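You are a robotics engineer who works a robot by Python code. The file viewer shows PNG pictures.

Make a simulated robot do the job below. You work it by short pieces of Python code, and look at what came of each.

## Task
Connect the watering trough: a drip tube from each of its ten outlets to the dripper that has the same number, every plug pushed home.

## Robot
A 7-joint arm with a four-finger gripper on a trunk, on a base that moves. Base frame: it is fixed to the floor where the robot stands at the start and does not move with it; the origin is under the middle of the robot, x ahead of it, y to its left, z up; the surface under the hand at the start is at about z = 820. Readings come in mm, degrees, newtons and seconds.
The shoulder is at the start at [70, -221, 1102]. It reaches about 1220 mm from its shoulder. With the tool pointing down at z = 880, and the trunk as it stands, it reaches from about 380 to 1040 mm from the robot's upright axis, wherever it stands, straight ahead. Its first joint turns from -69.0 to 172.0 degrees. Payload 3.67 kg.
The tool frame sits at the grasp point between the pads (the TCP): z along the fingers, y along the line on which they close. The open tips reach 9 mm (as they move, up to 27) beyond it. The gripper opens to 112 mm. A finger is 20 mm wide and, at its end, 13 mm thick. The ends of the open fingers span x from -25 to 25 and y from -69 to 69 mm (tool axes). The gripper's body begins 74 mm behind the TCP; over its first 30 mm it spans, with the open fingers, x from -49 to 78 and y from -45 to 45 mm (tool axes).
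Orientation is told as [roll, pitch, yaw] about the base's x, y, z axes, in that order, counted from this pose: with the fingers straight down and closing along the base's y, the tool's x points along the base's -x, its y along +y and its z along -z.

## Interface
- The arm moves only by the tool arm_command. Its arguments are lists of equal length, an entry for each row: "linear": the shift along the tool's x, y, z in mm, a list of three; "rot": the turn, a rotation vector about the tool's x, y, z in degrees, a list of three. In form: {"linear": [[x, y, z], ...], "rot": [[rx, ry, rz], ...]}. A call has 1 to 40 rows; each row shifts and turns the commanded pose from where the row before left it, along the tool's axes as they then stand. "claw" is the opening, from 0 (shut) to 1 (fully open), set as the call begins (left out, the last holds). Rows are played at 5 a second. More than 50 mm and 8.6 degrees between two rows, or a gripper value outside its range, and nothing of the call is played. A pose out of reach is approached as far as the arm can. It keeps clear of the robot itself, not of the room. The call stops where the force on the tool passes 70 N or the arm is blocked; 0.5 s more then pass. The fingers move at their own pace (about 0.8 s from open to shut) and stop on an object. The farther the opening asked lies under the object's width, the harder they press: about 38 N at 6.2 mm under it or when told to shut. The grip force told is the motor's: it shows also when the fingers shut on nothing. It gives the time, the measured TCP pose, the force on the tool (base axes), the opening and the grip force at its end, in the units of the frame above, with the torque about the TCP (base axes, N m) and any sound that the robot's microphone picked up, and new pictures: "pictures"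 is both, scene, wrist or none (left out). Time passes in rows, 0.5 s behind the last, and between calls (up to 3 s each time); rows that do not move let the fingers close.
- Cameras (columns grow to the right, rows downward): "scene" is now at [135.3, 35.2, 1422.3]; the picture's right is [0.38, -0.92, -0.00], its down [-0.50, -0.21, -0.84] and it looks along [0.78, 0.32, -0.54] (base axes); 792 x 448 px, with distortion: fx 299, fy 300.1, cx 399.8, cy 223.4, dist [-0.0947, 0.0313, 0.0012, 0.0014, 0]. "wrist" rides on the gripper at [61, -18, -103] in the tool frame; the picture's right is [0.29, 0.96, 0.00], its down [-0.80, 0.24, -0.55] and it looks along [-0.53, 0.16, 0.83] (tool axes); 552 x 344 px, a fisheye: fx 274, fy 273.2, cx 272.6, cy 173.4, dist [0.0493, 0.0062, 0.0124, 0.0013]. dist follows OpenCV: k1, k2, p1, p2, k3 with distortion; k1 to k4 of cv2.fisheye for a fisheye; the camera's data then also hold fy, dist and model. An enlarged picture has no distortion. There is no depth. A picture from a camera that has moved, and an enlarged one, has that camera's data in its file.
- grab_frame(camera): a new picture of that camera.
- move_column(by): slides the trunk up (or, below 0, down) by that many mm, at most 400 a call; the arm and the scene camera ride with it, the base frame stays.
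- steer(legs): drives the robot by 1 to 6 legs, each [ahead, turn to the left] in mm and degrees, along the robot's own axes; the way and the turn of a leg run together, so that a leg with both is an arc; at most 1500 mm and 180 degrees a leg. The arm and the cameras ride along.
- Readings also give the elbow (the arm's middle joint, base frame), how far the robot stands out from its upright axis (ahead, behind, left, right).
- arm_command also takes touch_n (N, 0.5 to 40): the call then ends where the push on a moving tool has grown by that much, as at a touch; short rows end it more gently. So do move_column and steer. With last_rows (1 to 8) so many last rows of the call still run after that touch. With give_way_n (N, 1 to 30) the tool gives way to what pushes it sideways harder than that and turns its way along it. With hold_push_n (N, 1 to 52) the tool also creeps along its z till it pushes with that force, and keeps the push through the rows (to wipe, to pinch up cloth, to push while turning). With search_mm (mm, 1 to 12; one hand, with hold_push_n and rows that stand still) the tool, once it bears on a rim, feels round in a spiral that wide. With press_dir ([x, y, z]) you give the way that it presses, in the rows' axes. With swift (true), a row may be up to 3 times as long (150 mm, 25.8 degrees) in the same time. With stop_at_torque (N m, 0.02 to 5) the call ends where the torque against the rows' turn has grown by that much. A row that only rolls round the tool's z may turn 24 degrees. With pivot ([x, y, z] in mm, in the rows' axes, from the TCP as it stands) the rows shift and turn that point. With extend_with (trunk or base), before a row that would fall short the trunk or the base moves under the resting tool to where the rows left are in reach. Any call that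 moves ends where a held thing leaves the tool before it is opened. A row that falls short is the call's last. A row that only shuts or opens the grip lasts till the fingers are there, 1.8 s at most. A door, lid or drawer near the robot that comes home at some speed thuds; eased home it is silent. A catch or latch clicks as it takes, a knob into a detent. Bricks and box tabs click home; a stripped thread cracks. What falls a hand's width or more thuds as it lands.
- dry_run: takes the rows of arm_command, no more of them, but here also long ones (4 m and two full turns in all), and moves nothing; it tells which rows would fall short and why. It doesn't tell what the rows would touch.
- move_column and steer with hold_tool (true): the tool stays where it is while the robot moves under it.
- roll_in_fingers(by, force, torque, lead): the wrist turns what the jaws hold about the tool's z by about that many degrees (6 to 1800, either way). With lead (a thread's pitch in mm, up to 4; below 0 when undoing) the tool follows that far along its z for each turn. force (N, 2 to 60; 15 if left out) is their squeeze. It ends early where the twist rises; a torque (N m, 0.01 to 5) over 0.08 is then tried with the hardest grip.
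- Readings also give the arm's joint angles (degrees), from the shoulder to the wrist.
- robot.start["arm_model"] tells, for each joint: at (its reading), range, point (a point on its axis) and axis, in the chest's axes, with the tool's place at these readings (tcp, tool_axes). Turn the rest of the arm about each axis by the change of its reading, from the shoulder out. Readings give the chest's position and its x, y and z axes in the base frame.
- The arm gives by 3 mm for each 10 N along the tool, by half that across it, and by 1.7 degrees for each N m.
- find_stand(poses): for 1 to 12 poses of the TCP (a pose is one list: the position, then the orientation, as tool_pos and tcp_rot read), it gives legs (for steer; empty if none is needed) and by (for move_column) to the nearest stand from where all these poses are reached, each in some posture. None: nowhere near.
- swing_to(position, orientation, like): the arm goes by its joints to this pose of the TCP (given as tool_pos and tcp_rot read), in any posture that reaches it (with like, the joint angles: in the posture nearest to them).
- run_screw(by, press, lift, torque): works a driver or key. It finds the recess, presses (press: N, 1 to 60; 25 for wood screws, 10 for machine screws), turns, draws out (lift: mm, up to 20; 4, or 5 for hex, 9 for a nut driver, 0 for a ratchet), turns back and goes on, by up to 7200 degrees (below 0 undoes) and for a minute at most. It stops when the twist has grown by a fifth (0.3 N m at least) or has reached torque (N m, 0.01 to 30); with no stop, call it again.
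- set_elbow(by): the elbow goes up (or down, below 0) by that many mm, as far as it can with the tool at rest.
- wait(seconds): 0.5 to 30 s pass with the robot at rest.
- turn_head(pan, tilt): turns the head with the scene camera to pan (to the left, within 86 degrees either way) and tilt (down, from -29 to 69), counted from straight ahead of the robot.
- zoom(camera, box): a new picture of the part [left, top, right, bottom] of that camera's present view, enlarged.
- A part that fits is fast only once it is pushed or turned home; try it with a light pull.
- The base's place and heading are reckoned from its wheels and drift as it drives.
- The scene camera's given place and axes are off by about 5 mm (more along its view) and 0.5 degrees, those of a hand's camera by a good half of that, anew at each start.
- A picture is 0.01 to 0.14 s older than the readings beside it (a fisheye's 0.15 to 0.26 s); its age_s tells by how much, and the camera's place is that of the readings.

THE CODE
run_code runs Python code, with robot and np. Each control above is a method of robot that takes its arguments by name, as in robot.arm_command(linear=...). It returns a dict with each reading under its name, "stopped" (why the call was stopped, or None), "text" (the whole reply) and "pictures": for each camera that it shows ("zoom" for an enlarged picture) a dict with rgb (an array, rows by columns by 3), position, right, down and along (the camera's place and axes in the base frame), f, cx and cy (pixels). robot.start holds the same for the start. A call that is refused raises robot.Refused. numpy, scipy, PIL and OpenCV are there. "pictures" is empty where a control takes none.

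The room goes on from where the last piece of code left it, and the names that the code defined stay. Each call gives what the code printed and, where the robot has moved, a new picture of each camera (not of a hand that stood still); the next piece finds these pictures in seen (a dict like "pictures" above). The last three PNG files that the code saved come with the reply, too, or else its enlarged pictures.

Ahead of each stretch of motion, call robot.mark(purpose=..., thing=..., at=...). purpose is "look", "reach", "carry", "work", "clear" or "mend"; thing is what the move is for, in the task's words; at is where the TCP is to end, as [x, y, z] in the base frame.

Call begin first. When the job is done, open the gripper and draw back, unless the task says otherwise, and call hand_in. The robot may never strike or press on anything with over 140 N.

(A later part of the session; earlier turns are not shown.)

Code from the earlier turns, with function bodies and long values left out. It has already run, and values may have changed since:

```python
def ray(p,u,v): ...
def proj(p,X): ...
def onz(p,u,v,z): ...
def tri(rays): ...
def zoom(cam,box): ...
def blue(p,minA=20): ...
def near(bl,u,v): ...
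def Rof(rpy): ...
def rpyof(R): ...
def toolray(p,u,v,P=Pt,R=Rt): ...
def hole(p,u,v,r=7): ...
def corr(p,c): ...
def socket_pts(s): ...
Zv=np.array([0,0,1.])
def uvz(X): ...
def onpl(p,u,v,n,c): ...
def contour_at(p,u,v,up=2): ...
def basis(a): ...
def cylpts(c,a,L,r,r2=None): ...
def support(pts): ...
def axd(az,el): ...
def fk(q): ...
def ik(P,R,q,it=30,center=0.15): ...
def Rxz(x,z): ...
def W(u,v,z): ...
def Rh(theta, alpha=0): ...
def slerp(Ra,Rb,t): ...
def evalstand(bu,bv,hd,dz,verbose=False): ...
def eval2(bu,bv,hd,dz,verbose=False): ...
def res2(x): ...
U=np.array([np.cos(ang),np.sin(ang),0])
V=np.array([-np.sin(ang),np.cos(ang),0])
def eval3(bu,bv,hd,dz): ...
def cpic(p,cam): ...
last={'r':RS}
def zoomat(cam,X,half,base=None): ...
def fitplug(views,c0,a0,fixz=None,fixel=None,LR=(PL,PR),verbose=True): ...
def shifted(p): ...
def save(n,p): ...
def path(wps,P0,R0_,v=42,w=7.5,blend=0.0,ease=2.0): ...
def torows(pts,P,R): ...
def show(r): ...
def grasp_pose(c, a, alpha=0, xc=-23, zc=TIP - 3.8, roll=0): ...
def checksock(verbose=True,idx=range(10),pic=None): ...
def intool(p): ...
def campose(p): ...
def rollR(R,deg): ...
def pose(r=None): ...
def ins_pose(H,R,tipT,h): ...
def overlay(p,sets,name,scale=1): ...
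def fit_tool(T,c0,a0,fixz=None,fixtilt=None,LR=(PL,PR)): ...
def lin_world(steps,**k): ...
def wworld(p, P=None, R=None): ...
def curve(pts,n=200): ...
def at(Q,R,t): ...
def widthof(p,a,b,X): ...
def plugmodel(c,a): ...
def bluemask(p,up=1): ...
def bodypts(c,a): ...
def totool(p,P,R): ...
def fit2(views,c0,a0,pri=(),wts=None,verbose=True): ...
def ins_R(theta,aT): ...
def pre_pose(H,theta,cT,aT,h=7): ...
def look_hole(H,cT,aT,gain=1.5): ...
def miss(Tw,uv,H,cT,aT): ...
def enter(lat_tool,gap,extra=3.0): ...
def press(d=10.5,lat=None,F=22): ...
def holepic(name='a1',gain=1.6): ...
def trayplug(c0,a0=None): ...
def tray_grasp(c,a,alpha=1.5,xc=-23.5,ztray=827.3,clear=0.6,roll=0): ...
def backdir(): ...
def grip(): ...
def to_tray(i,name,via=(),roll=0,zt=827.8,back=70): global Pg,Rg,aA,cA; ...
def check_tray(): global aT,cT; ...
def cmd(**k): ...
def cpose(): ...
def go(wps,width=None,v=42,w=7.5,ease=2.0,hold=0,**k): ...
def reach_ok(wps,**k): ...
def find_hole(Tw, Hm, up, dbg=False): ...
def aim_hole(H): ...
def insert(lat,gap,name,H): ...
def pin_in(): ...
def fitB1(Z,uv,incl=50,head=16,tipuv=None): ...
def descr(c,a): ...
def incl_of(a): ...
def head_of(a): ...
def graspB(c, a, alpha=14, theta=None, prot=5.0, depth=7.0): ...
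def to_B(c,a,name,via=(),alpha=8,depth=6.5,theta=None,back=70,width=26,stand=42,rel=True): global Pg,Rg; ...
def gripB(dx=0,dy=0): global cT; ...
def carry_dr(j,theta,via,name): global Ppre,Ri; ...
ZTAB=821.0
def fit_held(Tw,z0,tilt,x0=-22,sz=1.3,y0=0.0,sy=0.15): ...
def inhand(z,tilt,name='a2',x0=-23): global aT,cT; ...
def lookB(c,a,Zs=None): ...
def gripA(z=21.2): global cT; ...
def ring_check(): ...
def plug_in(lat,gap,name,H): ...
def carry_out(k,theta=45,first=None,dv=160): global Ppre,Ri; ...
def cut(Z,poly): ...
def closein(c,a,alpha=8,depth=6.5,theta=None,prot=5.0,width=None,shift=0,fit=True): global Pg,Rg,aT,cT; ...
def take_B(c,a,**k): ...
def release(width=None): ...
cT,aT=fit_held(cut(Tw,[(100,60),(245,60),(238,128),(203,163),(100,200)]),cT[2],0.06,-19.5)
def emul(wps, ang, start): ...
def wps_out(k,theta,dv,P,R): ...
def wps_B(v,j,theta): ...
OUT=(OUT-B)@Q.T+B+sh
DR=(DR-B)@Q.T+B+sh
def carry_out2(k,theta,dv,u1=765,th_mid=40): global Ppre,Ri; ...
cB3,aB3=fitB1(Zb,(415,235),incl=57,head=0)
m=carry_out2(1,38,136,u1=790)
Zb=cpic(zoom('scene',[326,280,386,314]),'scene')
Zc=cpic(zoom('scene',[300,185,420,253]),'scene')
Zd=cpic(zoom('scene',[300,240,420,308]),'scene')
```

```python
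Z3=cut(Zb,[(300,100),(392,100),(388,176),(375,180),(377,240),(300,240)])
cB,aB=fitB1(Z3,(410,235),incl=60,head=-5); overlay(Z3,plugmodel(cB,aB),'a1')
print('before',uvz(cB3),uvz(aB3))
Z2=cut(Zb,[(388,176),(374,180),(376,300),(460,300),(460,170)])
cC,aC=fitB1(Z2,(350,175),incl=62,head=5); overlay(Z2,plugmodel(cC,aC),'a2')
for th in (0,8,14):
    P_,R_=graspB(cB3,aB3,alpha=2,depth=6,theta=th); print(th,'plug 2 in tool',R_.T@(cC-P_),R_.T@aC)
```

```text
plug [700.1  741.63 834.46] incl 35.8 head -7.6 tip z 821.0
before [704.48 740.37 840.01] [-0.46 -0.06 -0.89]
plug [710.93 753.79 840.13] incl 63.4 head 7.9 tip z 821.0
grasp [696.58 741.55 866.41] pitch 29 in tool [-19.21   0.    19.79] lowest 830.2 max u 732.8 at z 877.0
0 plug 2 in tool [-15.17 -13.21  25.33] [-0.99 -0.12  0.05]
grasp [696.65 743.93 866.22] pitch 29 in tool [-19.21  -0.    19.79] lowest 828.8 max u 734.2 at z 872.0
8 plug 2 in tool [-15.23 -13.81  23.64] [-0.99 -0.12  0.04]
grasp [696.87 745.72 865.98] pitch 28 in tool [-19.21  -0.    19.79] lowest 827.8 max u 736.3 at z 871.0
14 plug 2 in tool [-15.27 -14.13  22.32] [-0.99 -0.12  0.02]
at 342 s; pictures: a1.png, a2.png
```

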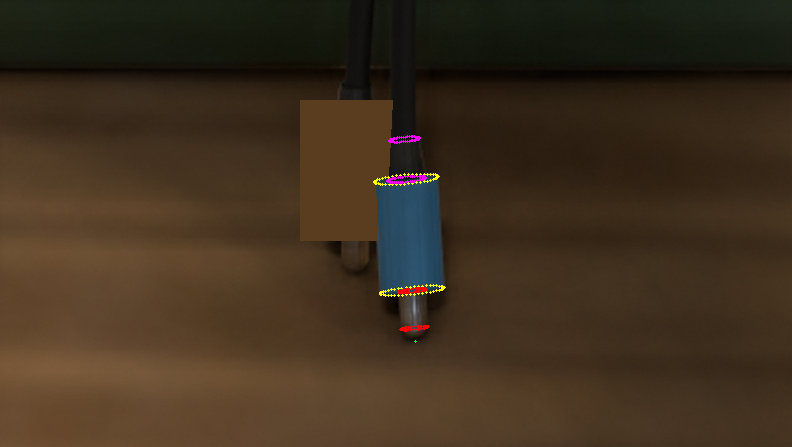

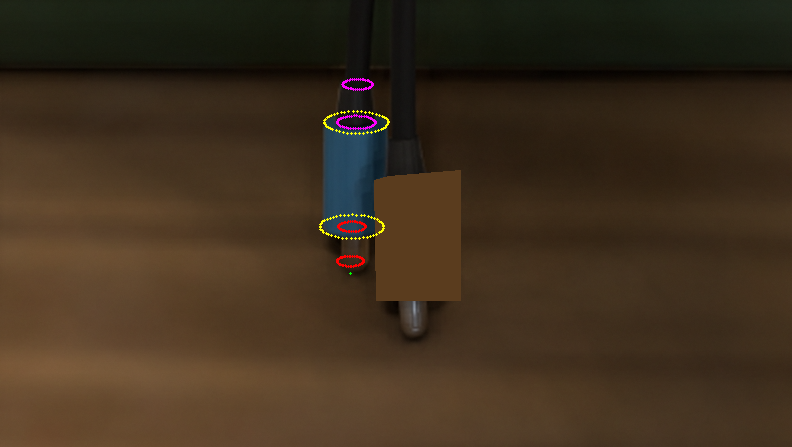

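```python
for inc in (45,50,55,60,64):
    a0=np.cos(np.radians(inc))*(-U*np.cos(np.radians(-7))+V*np.sin(np.radians(-7)))-Zv*np.sin(np.radians(inc))
    c0=onz(Z3,410,235,ZTAB+2.75-18.3*a0[2])
    pri=[lambda c,a:((c+18.3*a)[2]-ZTAB-2.75)/0.3,lambda c,a:(a[2]-a0[2])/0.002]
    c,a=fit2([Z3],c0,a0,pri=pri,wts=[0.01]); descr(c,a)
    if inc==55: cB,aB=c,a
Ze=cpic(zoom('scene',[341,285,371,310]),'scene'); 
g=dict(Ze,rgb=np.clip(Ze['rgb']*2.0,0,255)); save('a1',g['rgb']); overlay(g,plugmodel(cB,aB),'a2'); overlay(g,plugmodel(cB3,aB3),'a3')
```

```text
fit [574.3  840.72 836.71] [-0.68 -0.19 -0.71] shifts [-0.   -0.    0.03] cost 3.9
plug [698.07 741.17 836.71] incl 45.0 head -6.9 tip z 821.0
fit [573.36 840.35 837.78] [-0.62 -0.17 -0.77] shifts [-0.   -0.   -0.01] cost 2.2
plug [697.08 740.96 837.78] incl 50.0 head -6.3 tip z 821.0
fit [572.52 840.02 838.74] [-0.56 -0.14 -0.82] shifts [ 0.    0.   -0.03] cost 3.6
plug [696.2  740.76 838.74] incl 55.0 head -5.6 tip z 821.0
fit [571.77 839.73 839.59] [-0.49 -0.12 -0.87] shifts [ 0.    0.   -0.03] cost 7.4
plug [695.41 740.58 839.59] incl 60.0 head -4.7 tip z 821.0
fit [571.23 839.52 840.19] [-0.43 -0.1  -0.9 ] shifts [ 0.  0. -0.] cost 11.2
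plug [694.85 740.46 840.19] incl 63.9 head -3.8 tip z 821.0
at 342 s; pictures: a1.png, a2.png, a3.png
```

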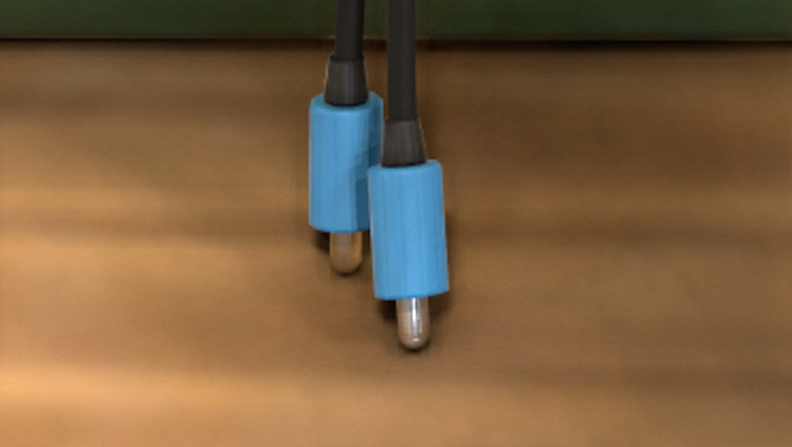

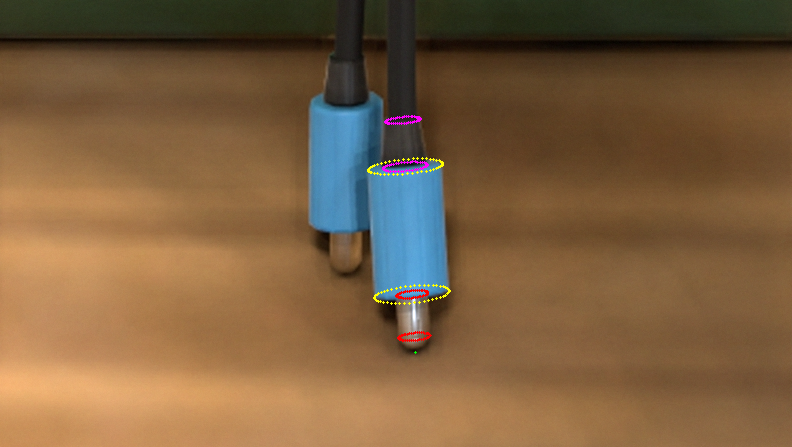

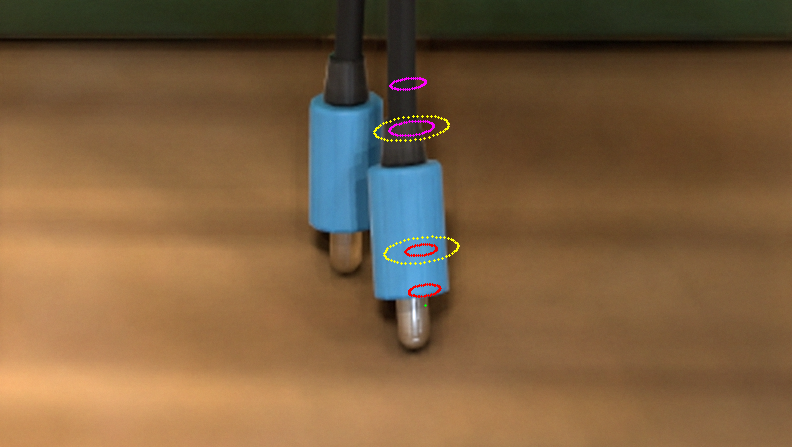

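```python
inc=51.5
a0=np.cos(np.radians(inc))*(-U*np.cos(np.radians(-6))+V*np.sin(np.radians(-6)))-Zv*np.sin(np.radians(inc))
pri=[lambda c,a:((c+18.3*a)[2]-ZTAB-2.75)/0.3,lambda c,a:(a[2]-a0[2])/0.002]
cB,aB=fit2([Z3],cB,a0,pri=pri,wts=[0.01]); descr(cB,aB)
for th in (0,4,8):
    P_,R_=graspB(cB,aB,alpha=2,depth=6,theta=th); print(th,'plug 2 in tool',R_.T@(cC-P_),R_.T@aC)
r=to_B(cB,aB,'free plug of tube 3',via=[(W(740,835,980),0.3),(W(665,785,930),0.75)],alpha=2,depth=6,theta=4,back=60,width=24,stand=40)
if r is not None:
    Ww=wworld(zoom('wrist',[190,70,330,210])); overlay(dict(Ww,rgb=np.clip(Ww['rgb']*1.3,0,255)),plugmodel(cB,aB),'a1')
    Zb=cpic(zoom('scene',[326,280,386,314]),'scene'); overlay(dict(Zb,rgb=np.clip(Zb['rgb']*1.6,0,255)),plugmodel(cB,aB),'a2')
```

```text
fit [573.09 840.25 838.08] [-0.6  -0.16 -0.78] shifts [-0.   -0.   -0.02] cost 2.2
plug [696.8  740.89 838.08] incl 51.5 head -6.1 tip z 821.0
grasp [694.13 742.21 865.5 ] pitch 40 in tool [-19.21   0.    19.79] lowest 827.9 max u 731.7 at z 869.0
0 plug 2 in tool [ -7.68 -12.18  29.2 ] [-0.96 -0.13  0.24]
grasp [694.11 743.26 865.43] pitch 40 in tool [-19.21   0.    19.79] lowest 827.0 max u 730.7 at z 865.0
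4 plug 2 in tool [ -7.7  -12.7   28.52] [-0.96 -0.14  0.23]
grasp [694.13 744.31 865.32] pitch 40 in tool [-19.21   0.    19.79] lowest 826.2 max u 731.8 at z 864.0
8 plug 2 in tool [ -7.73 -13.19  27.8 ] [-0.96 -0.15  0.23]
grasp [694.11 743.26 865.43] pitch 40 in tool [-19.21   0.    19.79] lowest 827.0 max u 730.7 at z 865.0
t 342.6 uvz [905.6  799.16 977.08] rpy [1.6, 89.0, 152.5] F [-0.4   0.06  0.1 ] T [-0.01, -0.02, 0.01] w 23.7 0.1 q [ 124.  -10.   20.   91. -105.  -93.  -34.] stop None
    ['mean force: [-0.48, -0.06, 0.79]', "joints allow a turn about the tool's z of: [220.0, -130.0]"]
t 345.9 uvz [662.74 745.59 890.3 ] rpy [7.9, 49.5, -164.9] F [-0.8  -0.58 -0.3 ] T [0.01, -0.03, 0.0] w 23.7 0.1 q [ 135.    8.   33.  135. -121.  -68.  -34.] stop None
    ["joints allow a turn about the tool's z of: [240.0, -90.0]"]
at 346 s; pictures: scene, wrist, a1.png, a2.png
```

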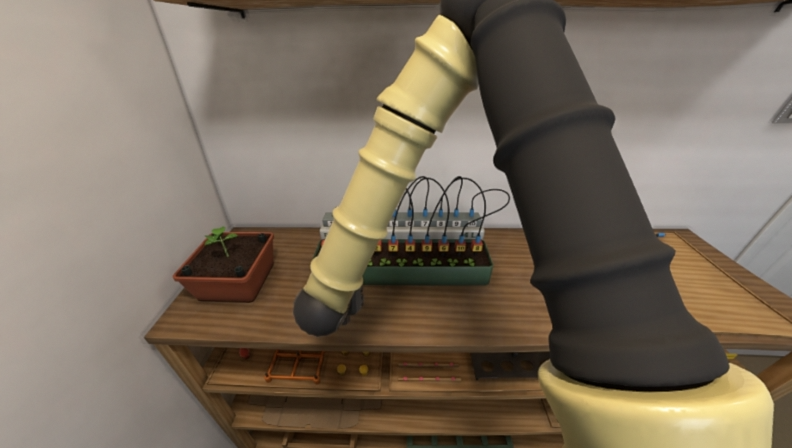

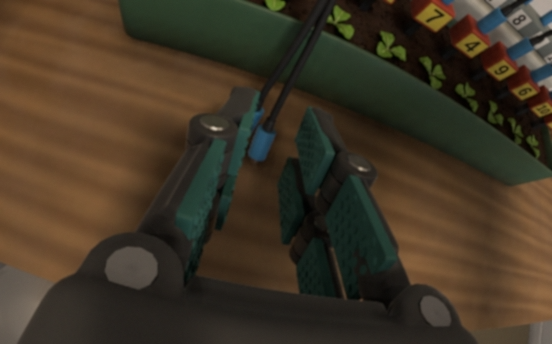

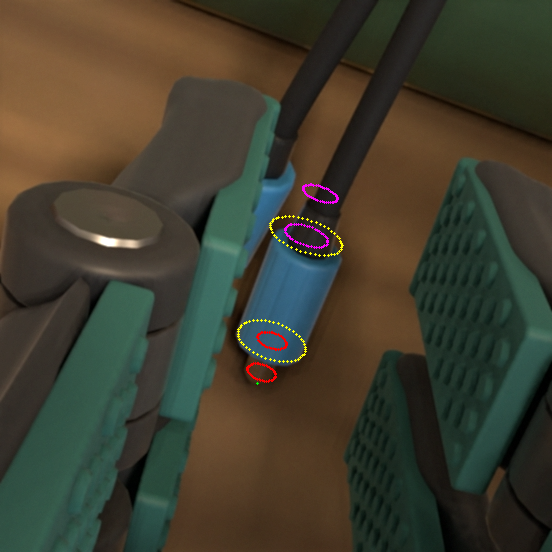

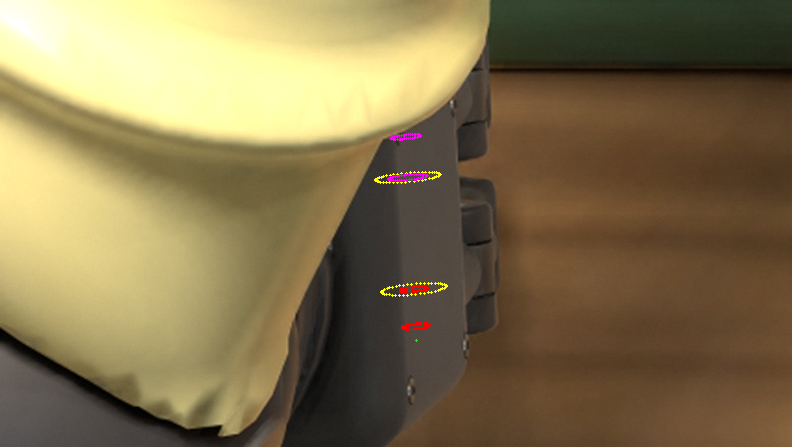

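```python
Wc=cut(Ww,[(240,150),(305,150),(290,215),(250,275),(235,275)])
tab=[lambda c,a:((c+18.3*a)[2]-ZTAB-2.75)/0.7]
c1,a1=fit2([Wc],cB,aB,pri=tab,wts=[0.01]); descr(c1,a1)
c2,a2=fit2([Wc,Z3],cB,aB,pri=tab,wts=[0.7,1.5]); descr(c2,a2)
g=dict(Wc,rgb=np.clip(Ww['rgb']*1.5,0,255)); overlay(g,plugmodel(c1,a1),'a1'); overlay(g,plugmodel(c2,a2),'a2')
```

```text
fit [572.03 839.67 836.95] [-0.69 -0.09 -0.72] shifts [-0.    0.   -0.39] cost 6.8
plug [695.66 740.49 836.95] incl 46.3 head 1.4 tip z 821.0
fit [571.21 839.65 839.03] [-0.54 -0.12 -0.83] shifts [-0.35  0.08  0.04 -0.85 -0.29 -0.05] cost 15.3
plug [694.85 740.59 839.03] incl 56.3 head -3.9 tip z 821.1
at 346 s; pictures: a1.png, a2.png
```

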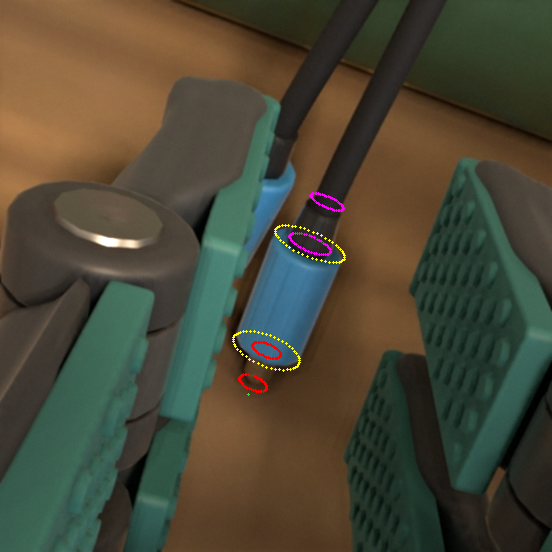

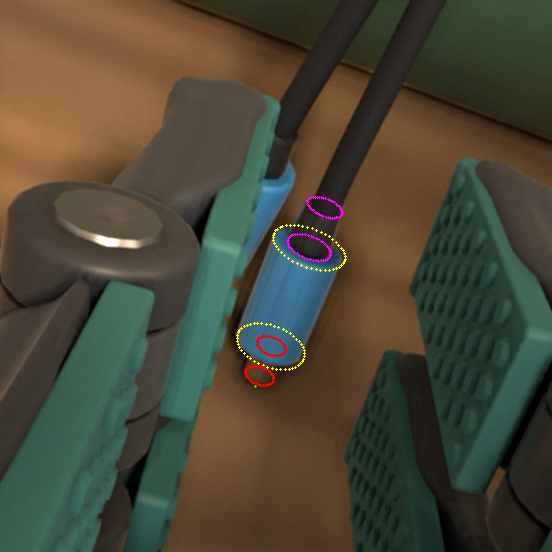

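```python
Tw=closein(c2,a2,alpha=2,depth=5.5,theta=4,shift=1.0,fit=False)
print(last['r']['ft_force'])
save('a2',np.clip(Tw['rgb']*1.5,0,255))
```

```text
grasp [689.53 742.48 866.39] pitch 35 in tool [-19.2    0.    20.29] lowest 829.0 max u 726.5 at z 870.0
t 347.3 uvz [688.46 740.68 866.35] rpy [5.4, 54.2, -168.4] F [ 0.18 -0.13  0.2 ] T [-0.01, 0.03, 0.0] w 23.7 0.1 q [ 131.    7.   30.  133. -128.  -72.  -28.] stop None
    ["joints allow a turn about the tool's z of: [250.0, -80.0]"]
planned [-19.2   -1.    20.29] [-1.   -0.    0.04]
[0.2, -0.1, 0.2]
at 347 s; pictures: scene, wrist, a1.png, a2.png
```

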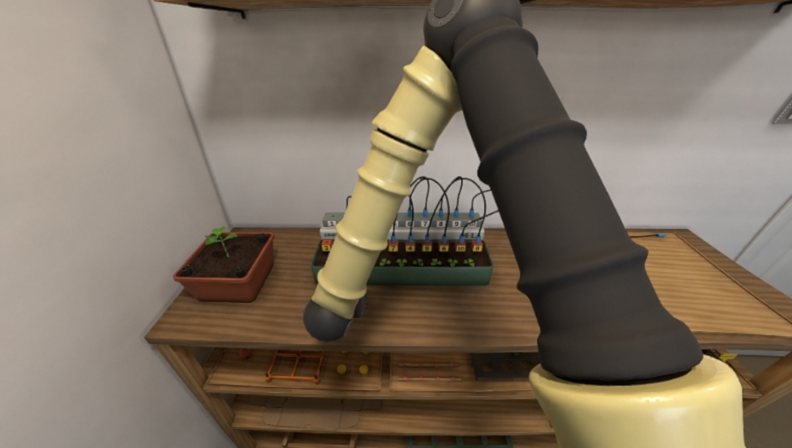

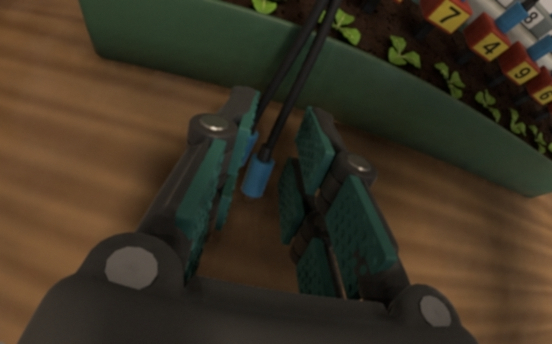

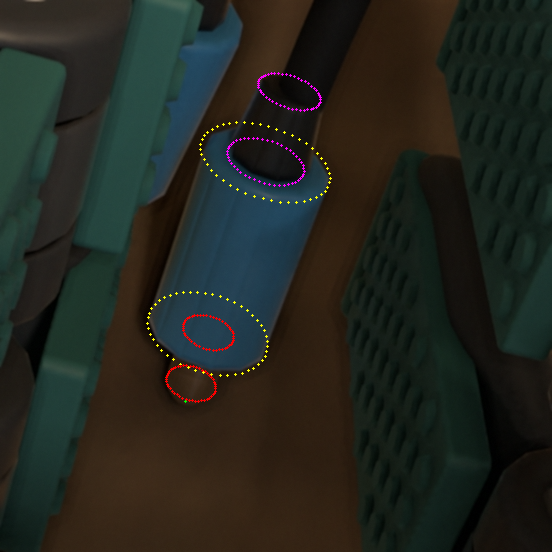

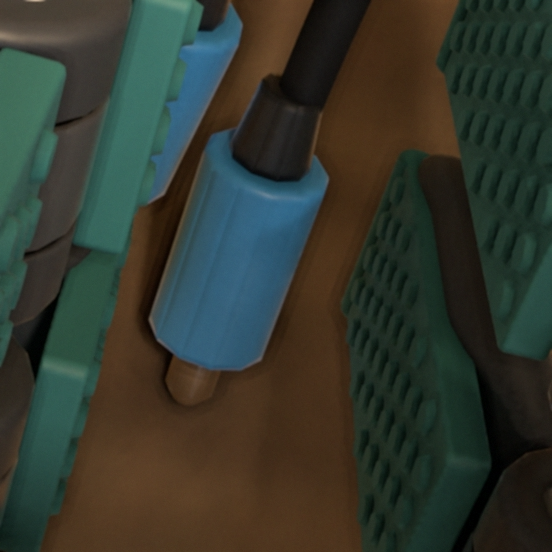

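```python
Tw=gripB(0,0)
```

```text
t 347.9 uvz [688.69 740.61 866.14] rpy [5.4, 54.2, -168.4] F [-0.27  0.85 -0.4 ] T [0.0, 0.0, -0.02] w 13.6 31.9 q [ 131.    7.   30.  133. -128.  -72.  -28.] stop None
    ['mean force: [-0.37, -0.13, 0.35]', "joints allow a turn about the tool's z of: [250.0, -80.0]"]
free y -0.59 dz 2.5 [-21.06  -0.25  22.81] cost 0.6
at 348 s; pictures: scene, wrist, a2.png
```

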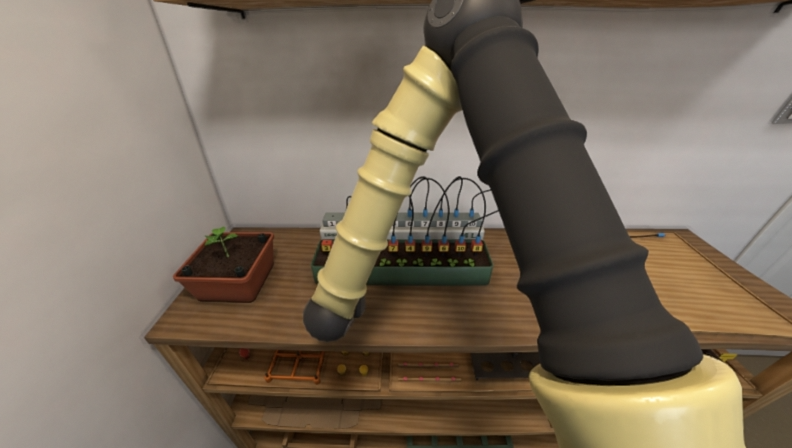

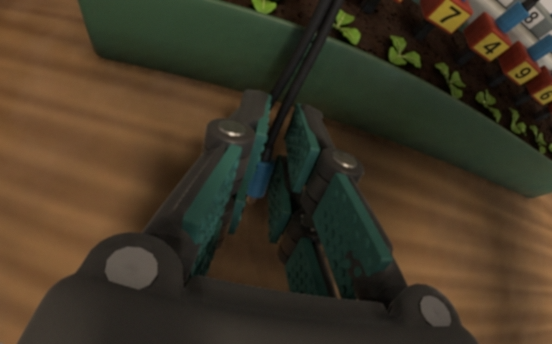

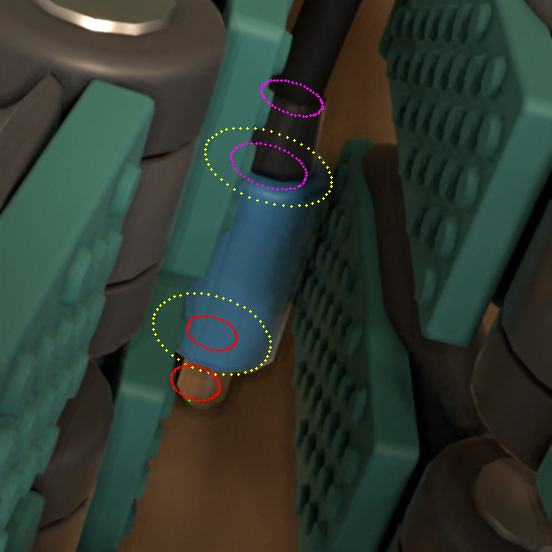

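```python
Z=zoom('wrist',[225,60,335,170]); save('a1',np.clip(Z['rgb']*2.0,0,255))
Z=zoom('wrist',[225,130,295,200]); save('a2',np.clip(Z['rgb']*2.0,0,255))
```

```text
at 348 s; pictures: a1.png, a2.png
```

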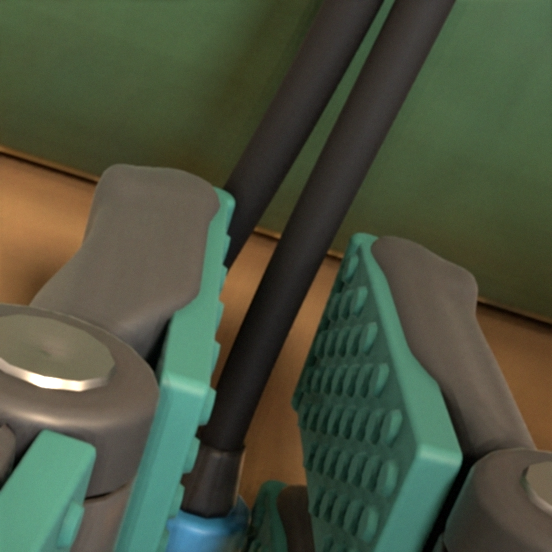

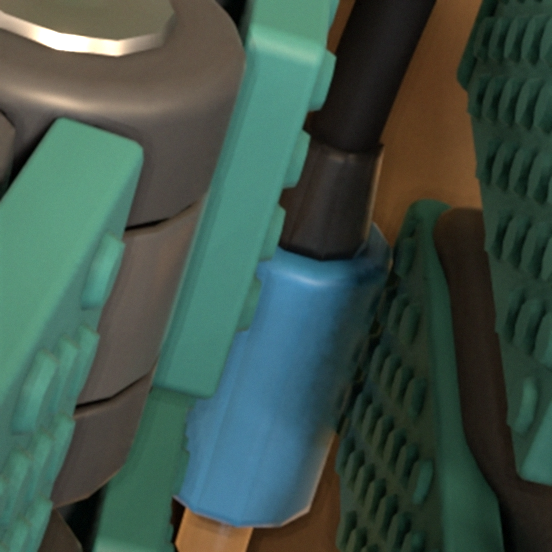

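```python
cT=np.array([-19.9,-0.3,21.2])
m=carry_dr(0,24,[(W(686,738,905),0.12,18),(W(700,755,985),0.5,28),(W(725,845,1005),0.85,28),(W(765,852,1000),0.97,26)],'3'); print(m)
```

```text
t 351.3 uvz [799.33 841.87 972.08] rpy [-2.7, 87.8, 161.9] F [0.9  0.57 0.  ] T [-0.01, 0.01, -0.03] w 13.6 32.6 q [ 129.  -11.   27.  106. -111.  -94.  -26.] stop None
    ["joints allow a turn about the tool's z of: [210.0, -60.0]"]
aim [799.86 841.51 972.83]
hole px [196.98 400.87] score 0.34
hole [-47.08  -0.22  21.66] gap 6.2 miss by picture [-0.02  0.08 -0.49] by model [0.03 0.07 0.8 ]
(array([-0.02,  0.08, -0.49]), array([0.03, 0.07, 0.8 ]), np.float64(6.18057652185982))
at 351 s; pictures: scene, wrist, a1.png
```

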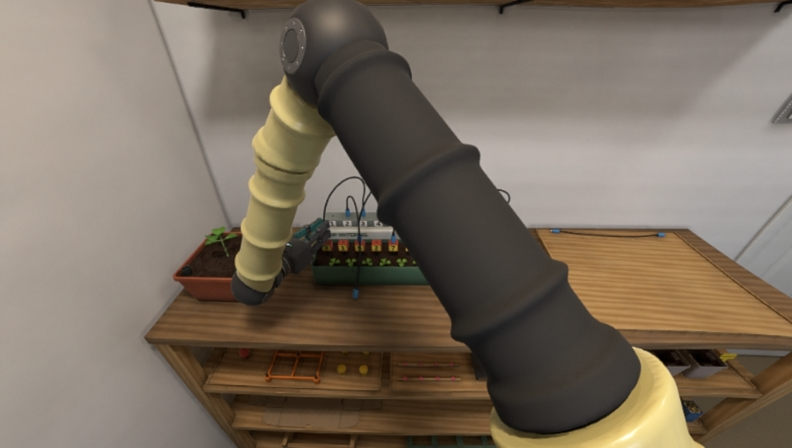

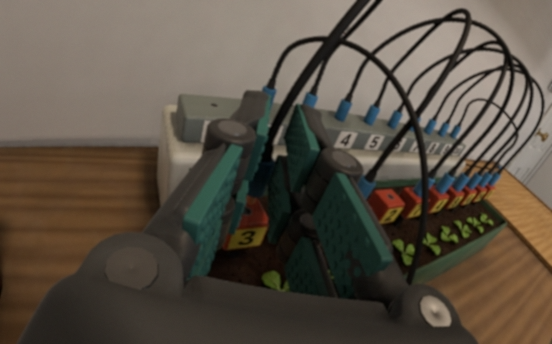

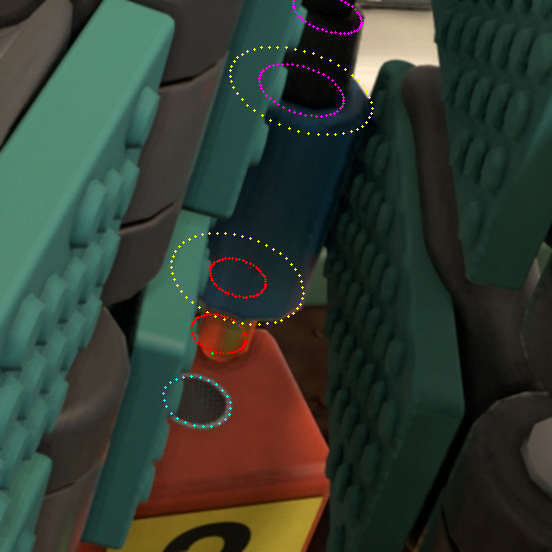

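```python
r=plug_in([0,-0.2,-0.4],6.2,'dripper 3',DR[0])
```

```text
t 352.7 uvz [799.19 841.32 964.94] rpy [-1.6, 88.0, 163.3] F [ 0.17 -0.23  1.2 ] T [0.0, -0.03, -0.01] w 13.6 32.2 q [ 128.  -12.   27.  106. -111.  -94.  -26.] stop None
    ["joints allow a turn about the tool's z of: [210.0, -70.0]"]
  went [-0.14 -0.56 -7.15] of 9.2
t 354.8 uvz [798.51 841.35 956.24] rpy [-6.1, 88.4, 158.7] F [-0.04  0.41  9.7 ] T [-0.06, -0.25, -0.01] w 12.6 32.0 q [ 127.  -12.   27.  106. -112.  -94.  -25.] stop None
    ["joints allow a turn about the tool's z of: [210.0, -70.0]", 'heard: snap']
  went [-0.67  0.04 -8.69]
at 355 s; pictures: scene, wrist, a1.png, a2.png
```

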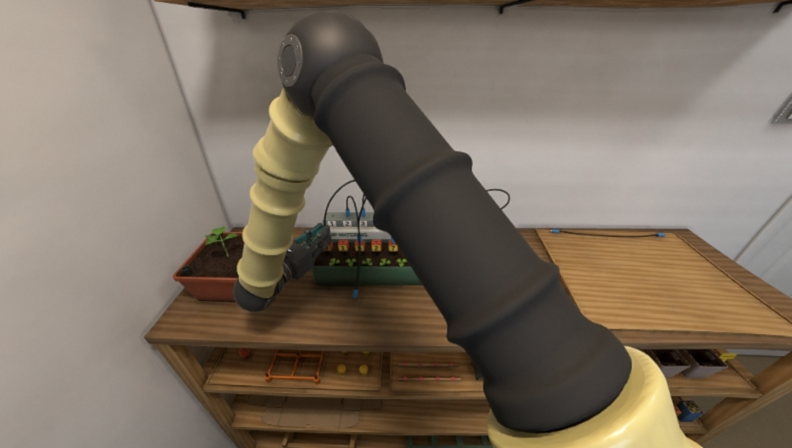

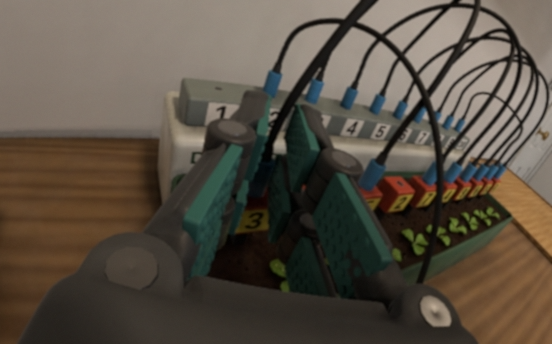

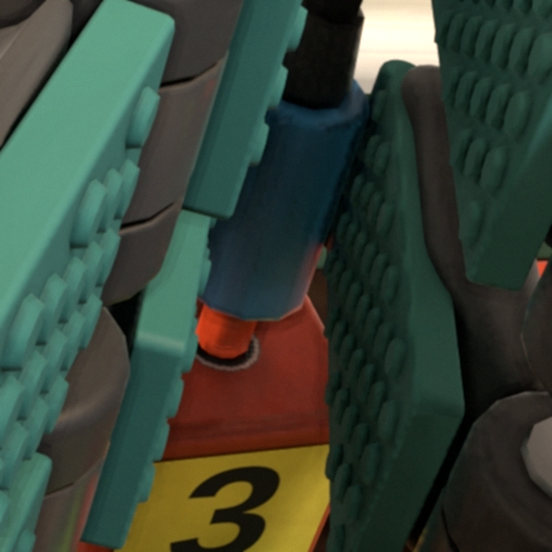

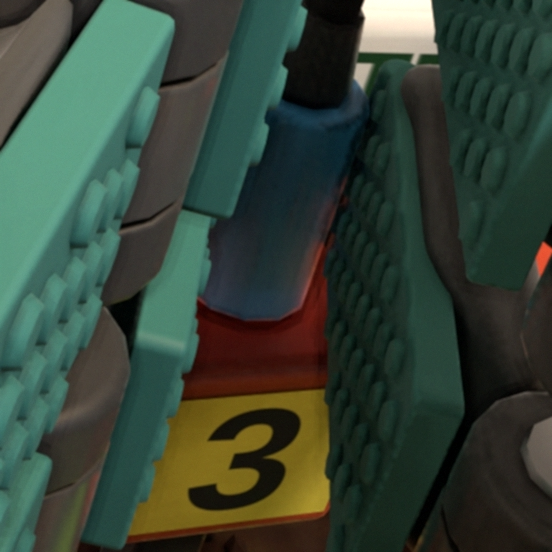

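```python
Zb=cpic(zoom('scene',[326,278,386,312]),'scene')
g=dict(Zb,rgb=np.clip(Zb['rgb']*1.6,0,255))
b=Zb['rgb'].astype(float); mk=(b[...,2]>b[...,0]+25); yy,xx=np.nonzero(mk); uv=(xx.mean(),yy.mean()); print(uv)
cB,aB=fitB1(Zb,uv,incl=60,head=0); overlay(g,plugmodel(cB,aB),'a1'); save('a2',g['rgb'])
Zc=cpic(zoom('scene',[300,170,440,310]),'scene'); save('a3',np.clip(Zc['rgb']*1.3,0,255))
```

```text
(np.float64(390.8737101493916), np.float64(206.1880486677961))
plug [710.61 746.2  839.63] incl 60.1 head 13.8 tip z 821.0
at 355 s; pictures: a1.png, a2.png, a3.png
```

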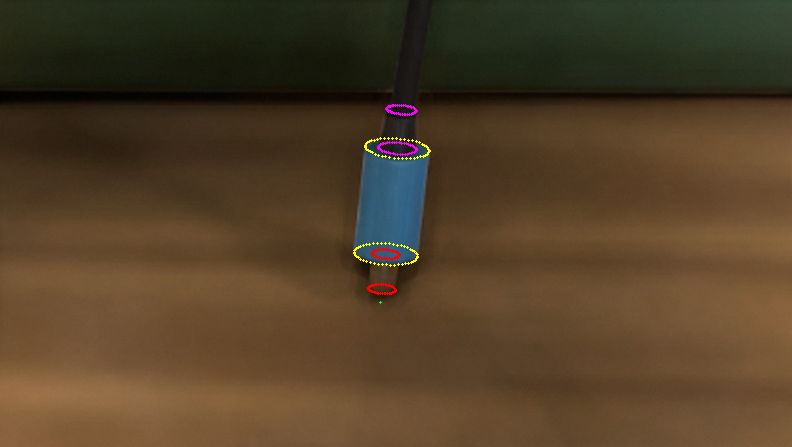

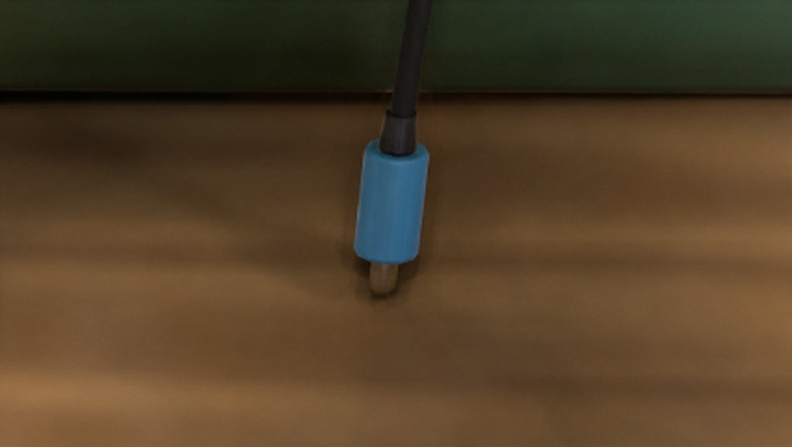

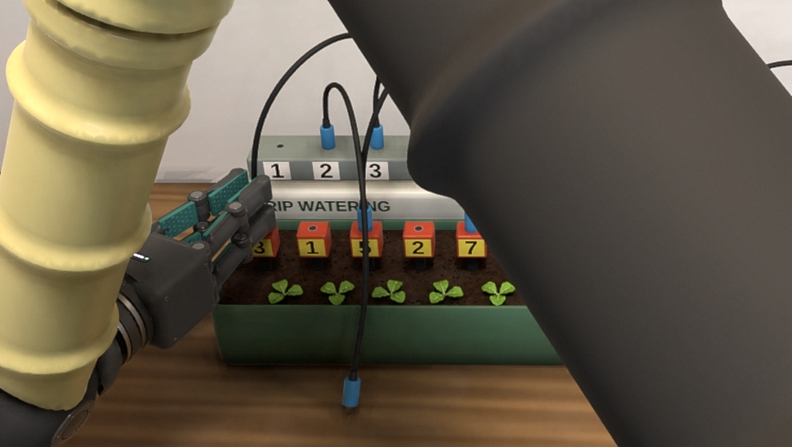

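```python
r=to_B(cB,aB,'free plug of tube 2',via=[(W(690,815,935),0.55)],alpha=2,depth=6,theta=14,back=50,width=24,stand=40)
if r is not None: c2,a2=lookB(cB,aB,Zb)
```

```text
grasp [704.14 747.84 866.39] pitch 32 in tool [-19.21   0.    19.79] lowest 831.0 max u 745.2 at z 873.0
t 356.2 uvz [799.45 841.2  956.31] rpy [-6.3, 88.5, 158.7] F [0.18 0.48 0.  ] T [-0.03, 0.0, -0.04] w 24.1 0.1 q [ 127.  -12.   27.  106. -112.  -94.  -25.] stop None
    ['mean force: [0.21, -0.14, 0.55]', "joints allow a turn about the tool's z of: [210.0, -60.0]"]
t 358.9 uvz [672.02 754.62 886.74] rpy [-0.2, 58.6, 174.9] F [-0.7 -0.6  0.4] T [0.01, -0.01, 0.01] w 24.1 0.1 q [ 131.    3.   35.  130. -115.  -80.  -21.] stop None
    ["joints allow a turn about the tool's z of: [210.0, -110.0]"]
plug [708.41 746.07 839.79] incl 62.0 head 18.1 tip z 820.9
plug [708.41 746.01 840.17] incl 63.9 head 17.3 tip z 821.0
at 359 s; pictures: scene, wrist, a1.png
```

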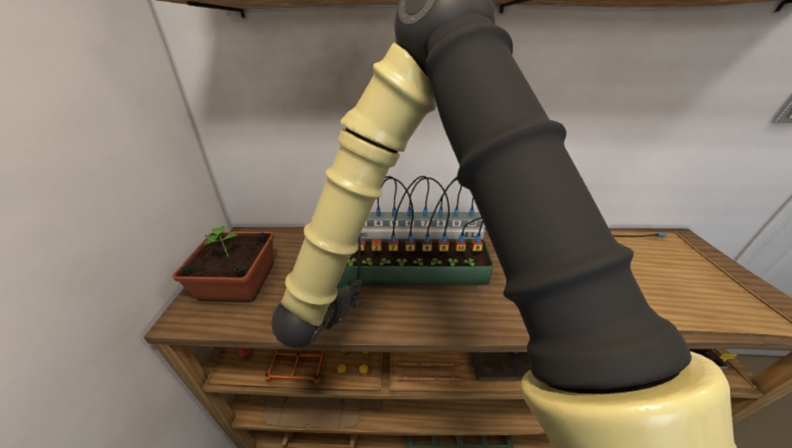

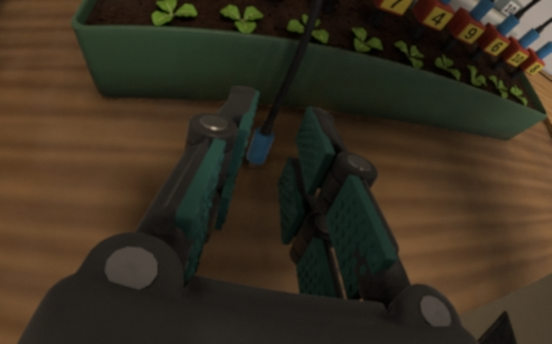

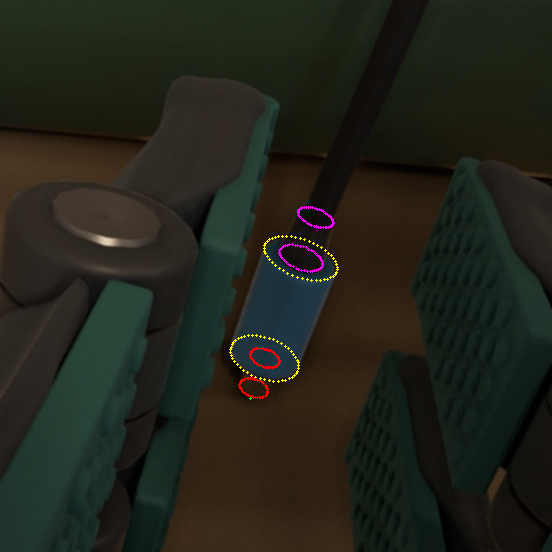

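```python
a3=a2+aB*0.5; a3/=np.linalg.norm(a3); c3=c2+W(0.4,0,0)
ok=take_B(c3,a3,alpha=2,depth=6,theta=14); print(ok,cT,aT)
```

```text
grasp [701.1  747.6  866.61] pitch 29 in tool [-19.21   0.    19.79] lowest 831.4 max u 741.9 at z 876.0
t 360.2 uvz [700.93 747.34 868.71] rpy [-2.1, 60.5, 172.5] F [0.72 0.7  0.5 ] T [0.01, 0.01, 0.0] w 24.1 0.1 q [ 129.    3.   32.  128. -119.  -80.  -19.] stop None
    ["joints allow a turn about the tool's z of: [220.0, -100.0]"]
fit [-18.66  -0.69  19.98] [-1.   -0.02  0.04] shifts [-0.   -0.   -0.48] cost 9.4
planned [-19.21   0.    19.79] [-1.   -0.    0.04]
t 361.0 uvz [700.57 747.65 867.65] rpy [-2.1, 60.5, 172.6] F [ 0.12 -0.53 -0.1 ] T [0.0, 0.01, 0.0] w 13.2 29.9 q [ 129.    3.   32.  128. -120.  -80.  -19.] stop None
    ['mean force: [0.09, 0.29, 0.01]', "joints allow a turn about the tool's z of: [220.0, -100.0]"]
free y -1.16 dz 5.0 [-22.66  -0.5   24.95] cost 2.2
True [-22.66  -0.5   24.95] [-1.    0.    0.04]
at 361 s; pictures: scene, wrist, a1.png, a2.png
```

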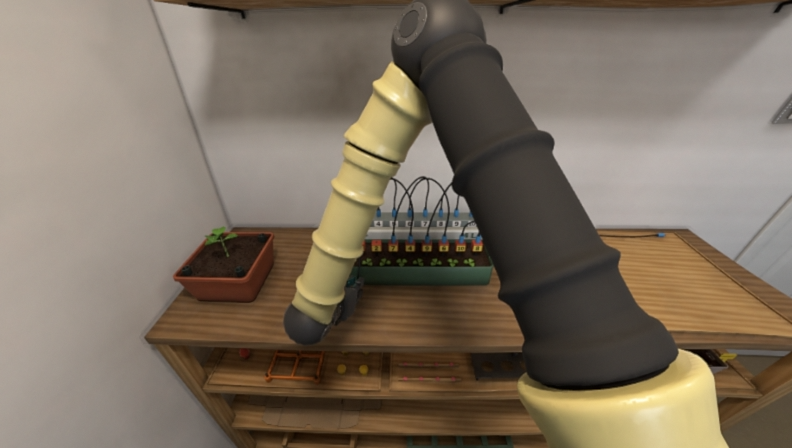

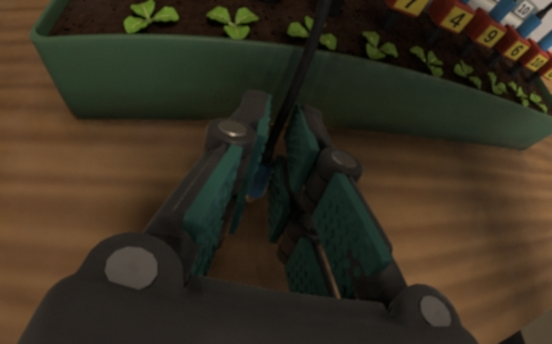

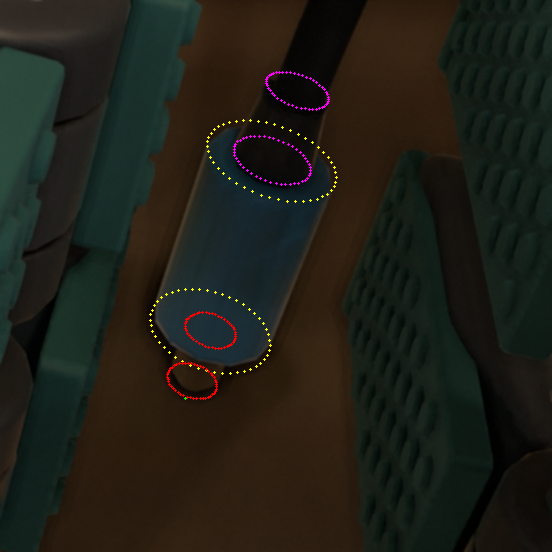

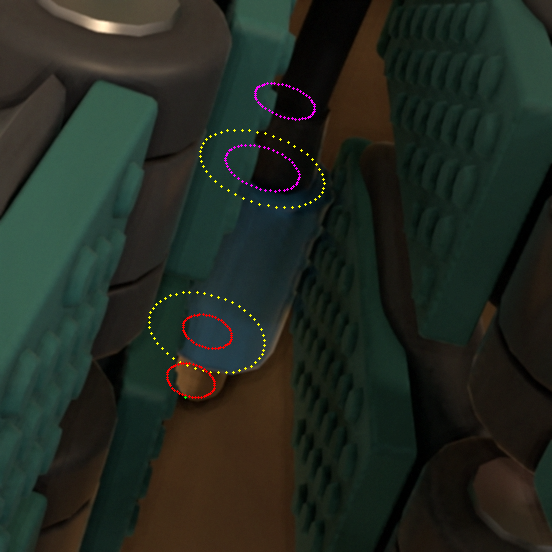

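```python
cT=np.array([-19.5,-0.2,21.0])
m=carry_dr(3,16,[(W(696,746,905),0.15,18),(W(712,722,980),0.6,28),(W(765,707,998),0.9,26)],'2'); print(m)
Zc=cpic(zoom('scene',[300,160,440,300]),'scene'); save('a3',np.clip(Zc['rgb']*1.3,0,255))
```

```text
t 363.8 uvz [799.93 701.33 972.86] rpy [-0.1, 87.6, 173.1] F [ 0.15 -0.33 -0.1 ] T [0.01, -0.06, 0.0] w 13.2 30.3 q [ 134.   -1.   20.  124. -129.  -92.  -17.] stop None
    ["joints allow a turn about the tool's z of: [210.0, -60.0]"]
aim [798.74 700.42 972.49]
hole px [213.88 402.43] score 0.36
hole [-47.74   1.6   22.73] gap 7.3 miss by picture [0.02 1.8  0.65] by model [-0.03  1.2  -0.68]
(array([0.02, 1.8 , 0.65]), array([-0.03,  1.2 , -0.68]), np.float64(7.281147689460326))
at 364 s; pictures: scene, wrist, a1.png, a3.png
```

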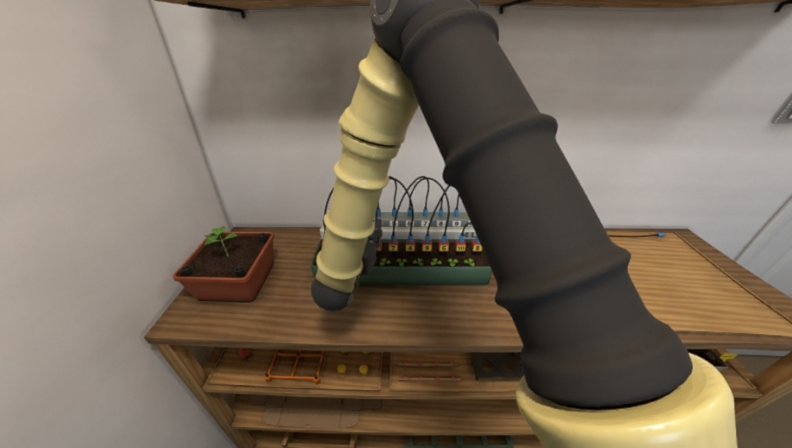

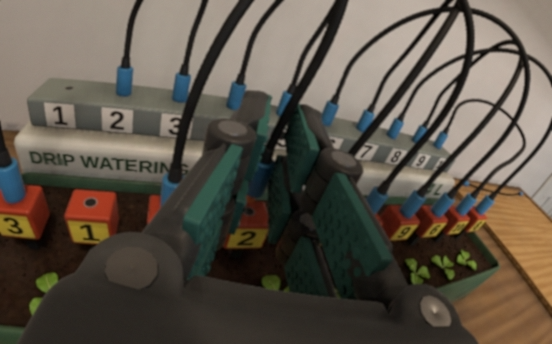

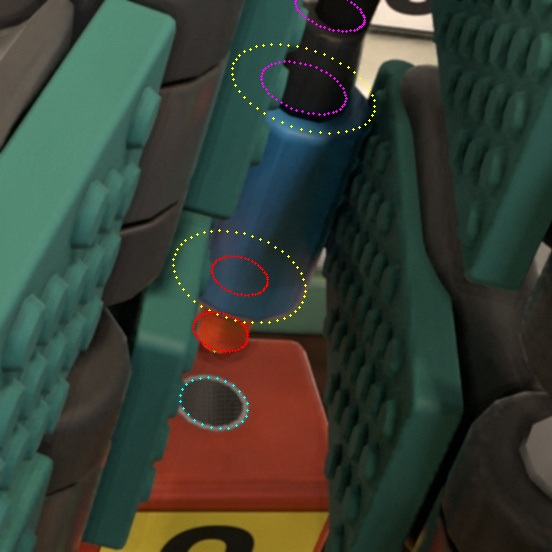

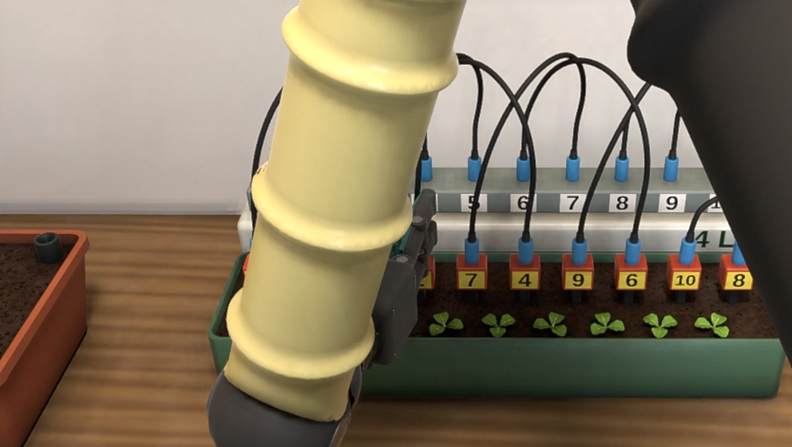

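```python
r=plug_in([0,1.4,-0.3],7.0,'dripper 2',DR[3])
```

```text
t 365.4 uvz [796.83 700.69 963.03] rpy [-1.3, 87.6, 171.8] F [ 0.69 -0.11  3.  ] T [0.01, -0.08, 0.01] w 12.6 30.1 q [ 133.   -1.   19.  124. -129.  -92.  -16.] stop None
    ["joints allow a turn about the tool's z of: [210.0, -60.0]"]
  went [-3.1  -0.64 -9.84] of 10.0
t 367.5 uvz [796.95 700.22 956.07] rpy [-1.6, 88.1, 171.6] F [ 0.95  0.86 13.8 ] T [-0.04, -0.27, -0.03] w 12.6 29.6 q [ 132.   -2.   19.  124. -129.  -93.  -15.] stop None
    ["joints allow a turn about the tool's z of: [210.0, -60.0]", 'heard: snap']
  went [ 0.13 -0.47 -6.95]
at 368 s; pictures: scene, wrist, a1.png, a2.png
```

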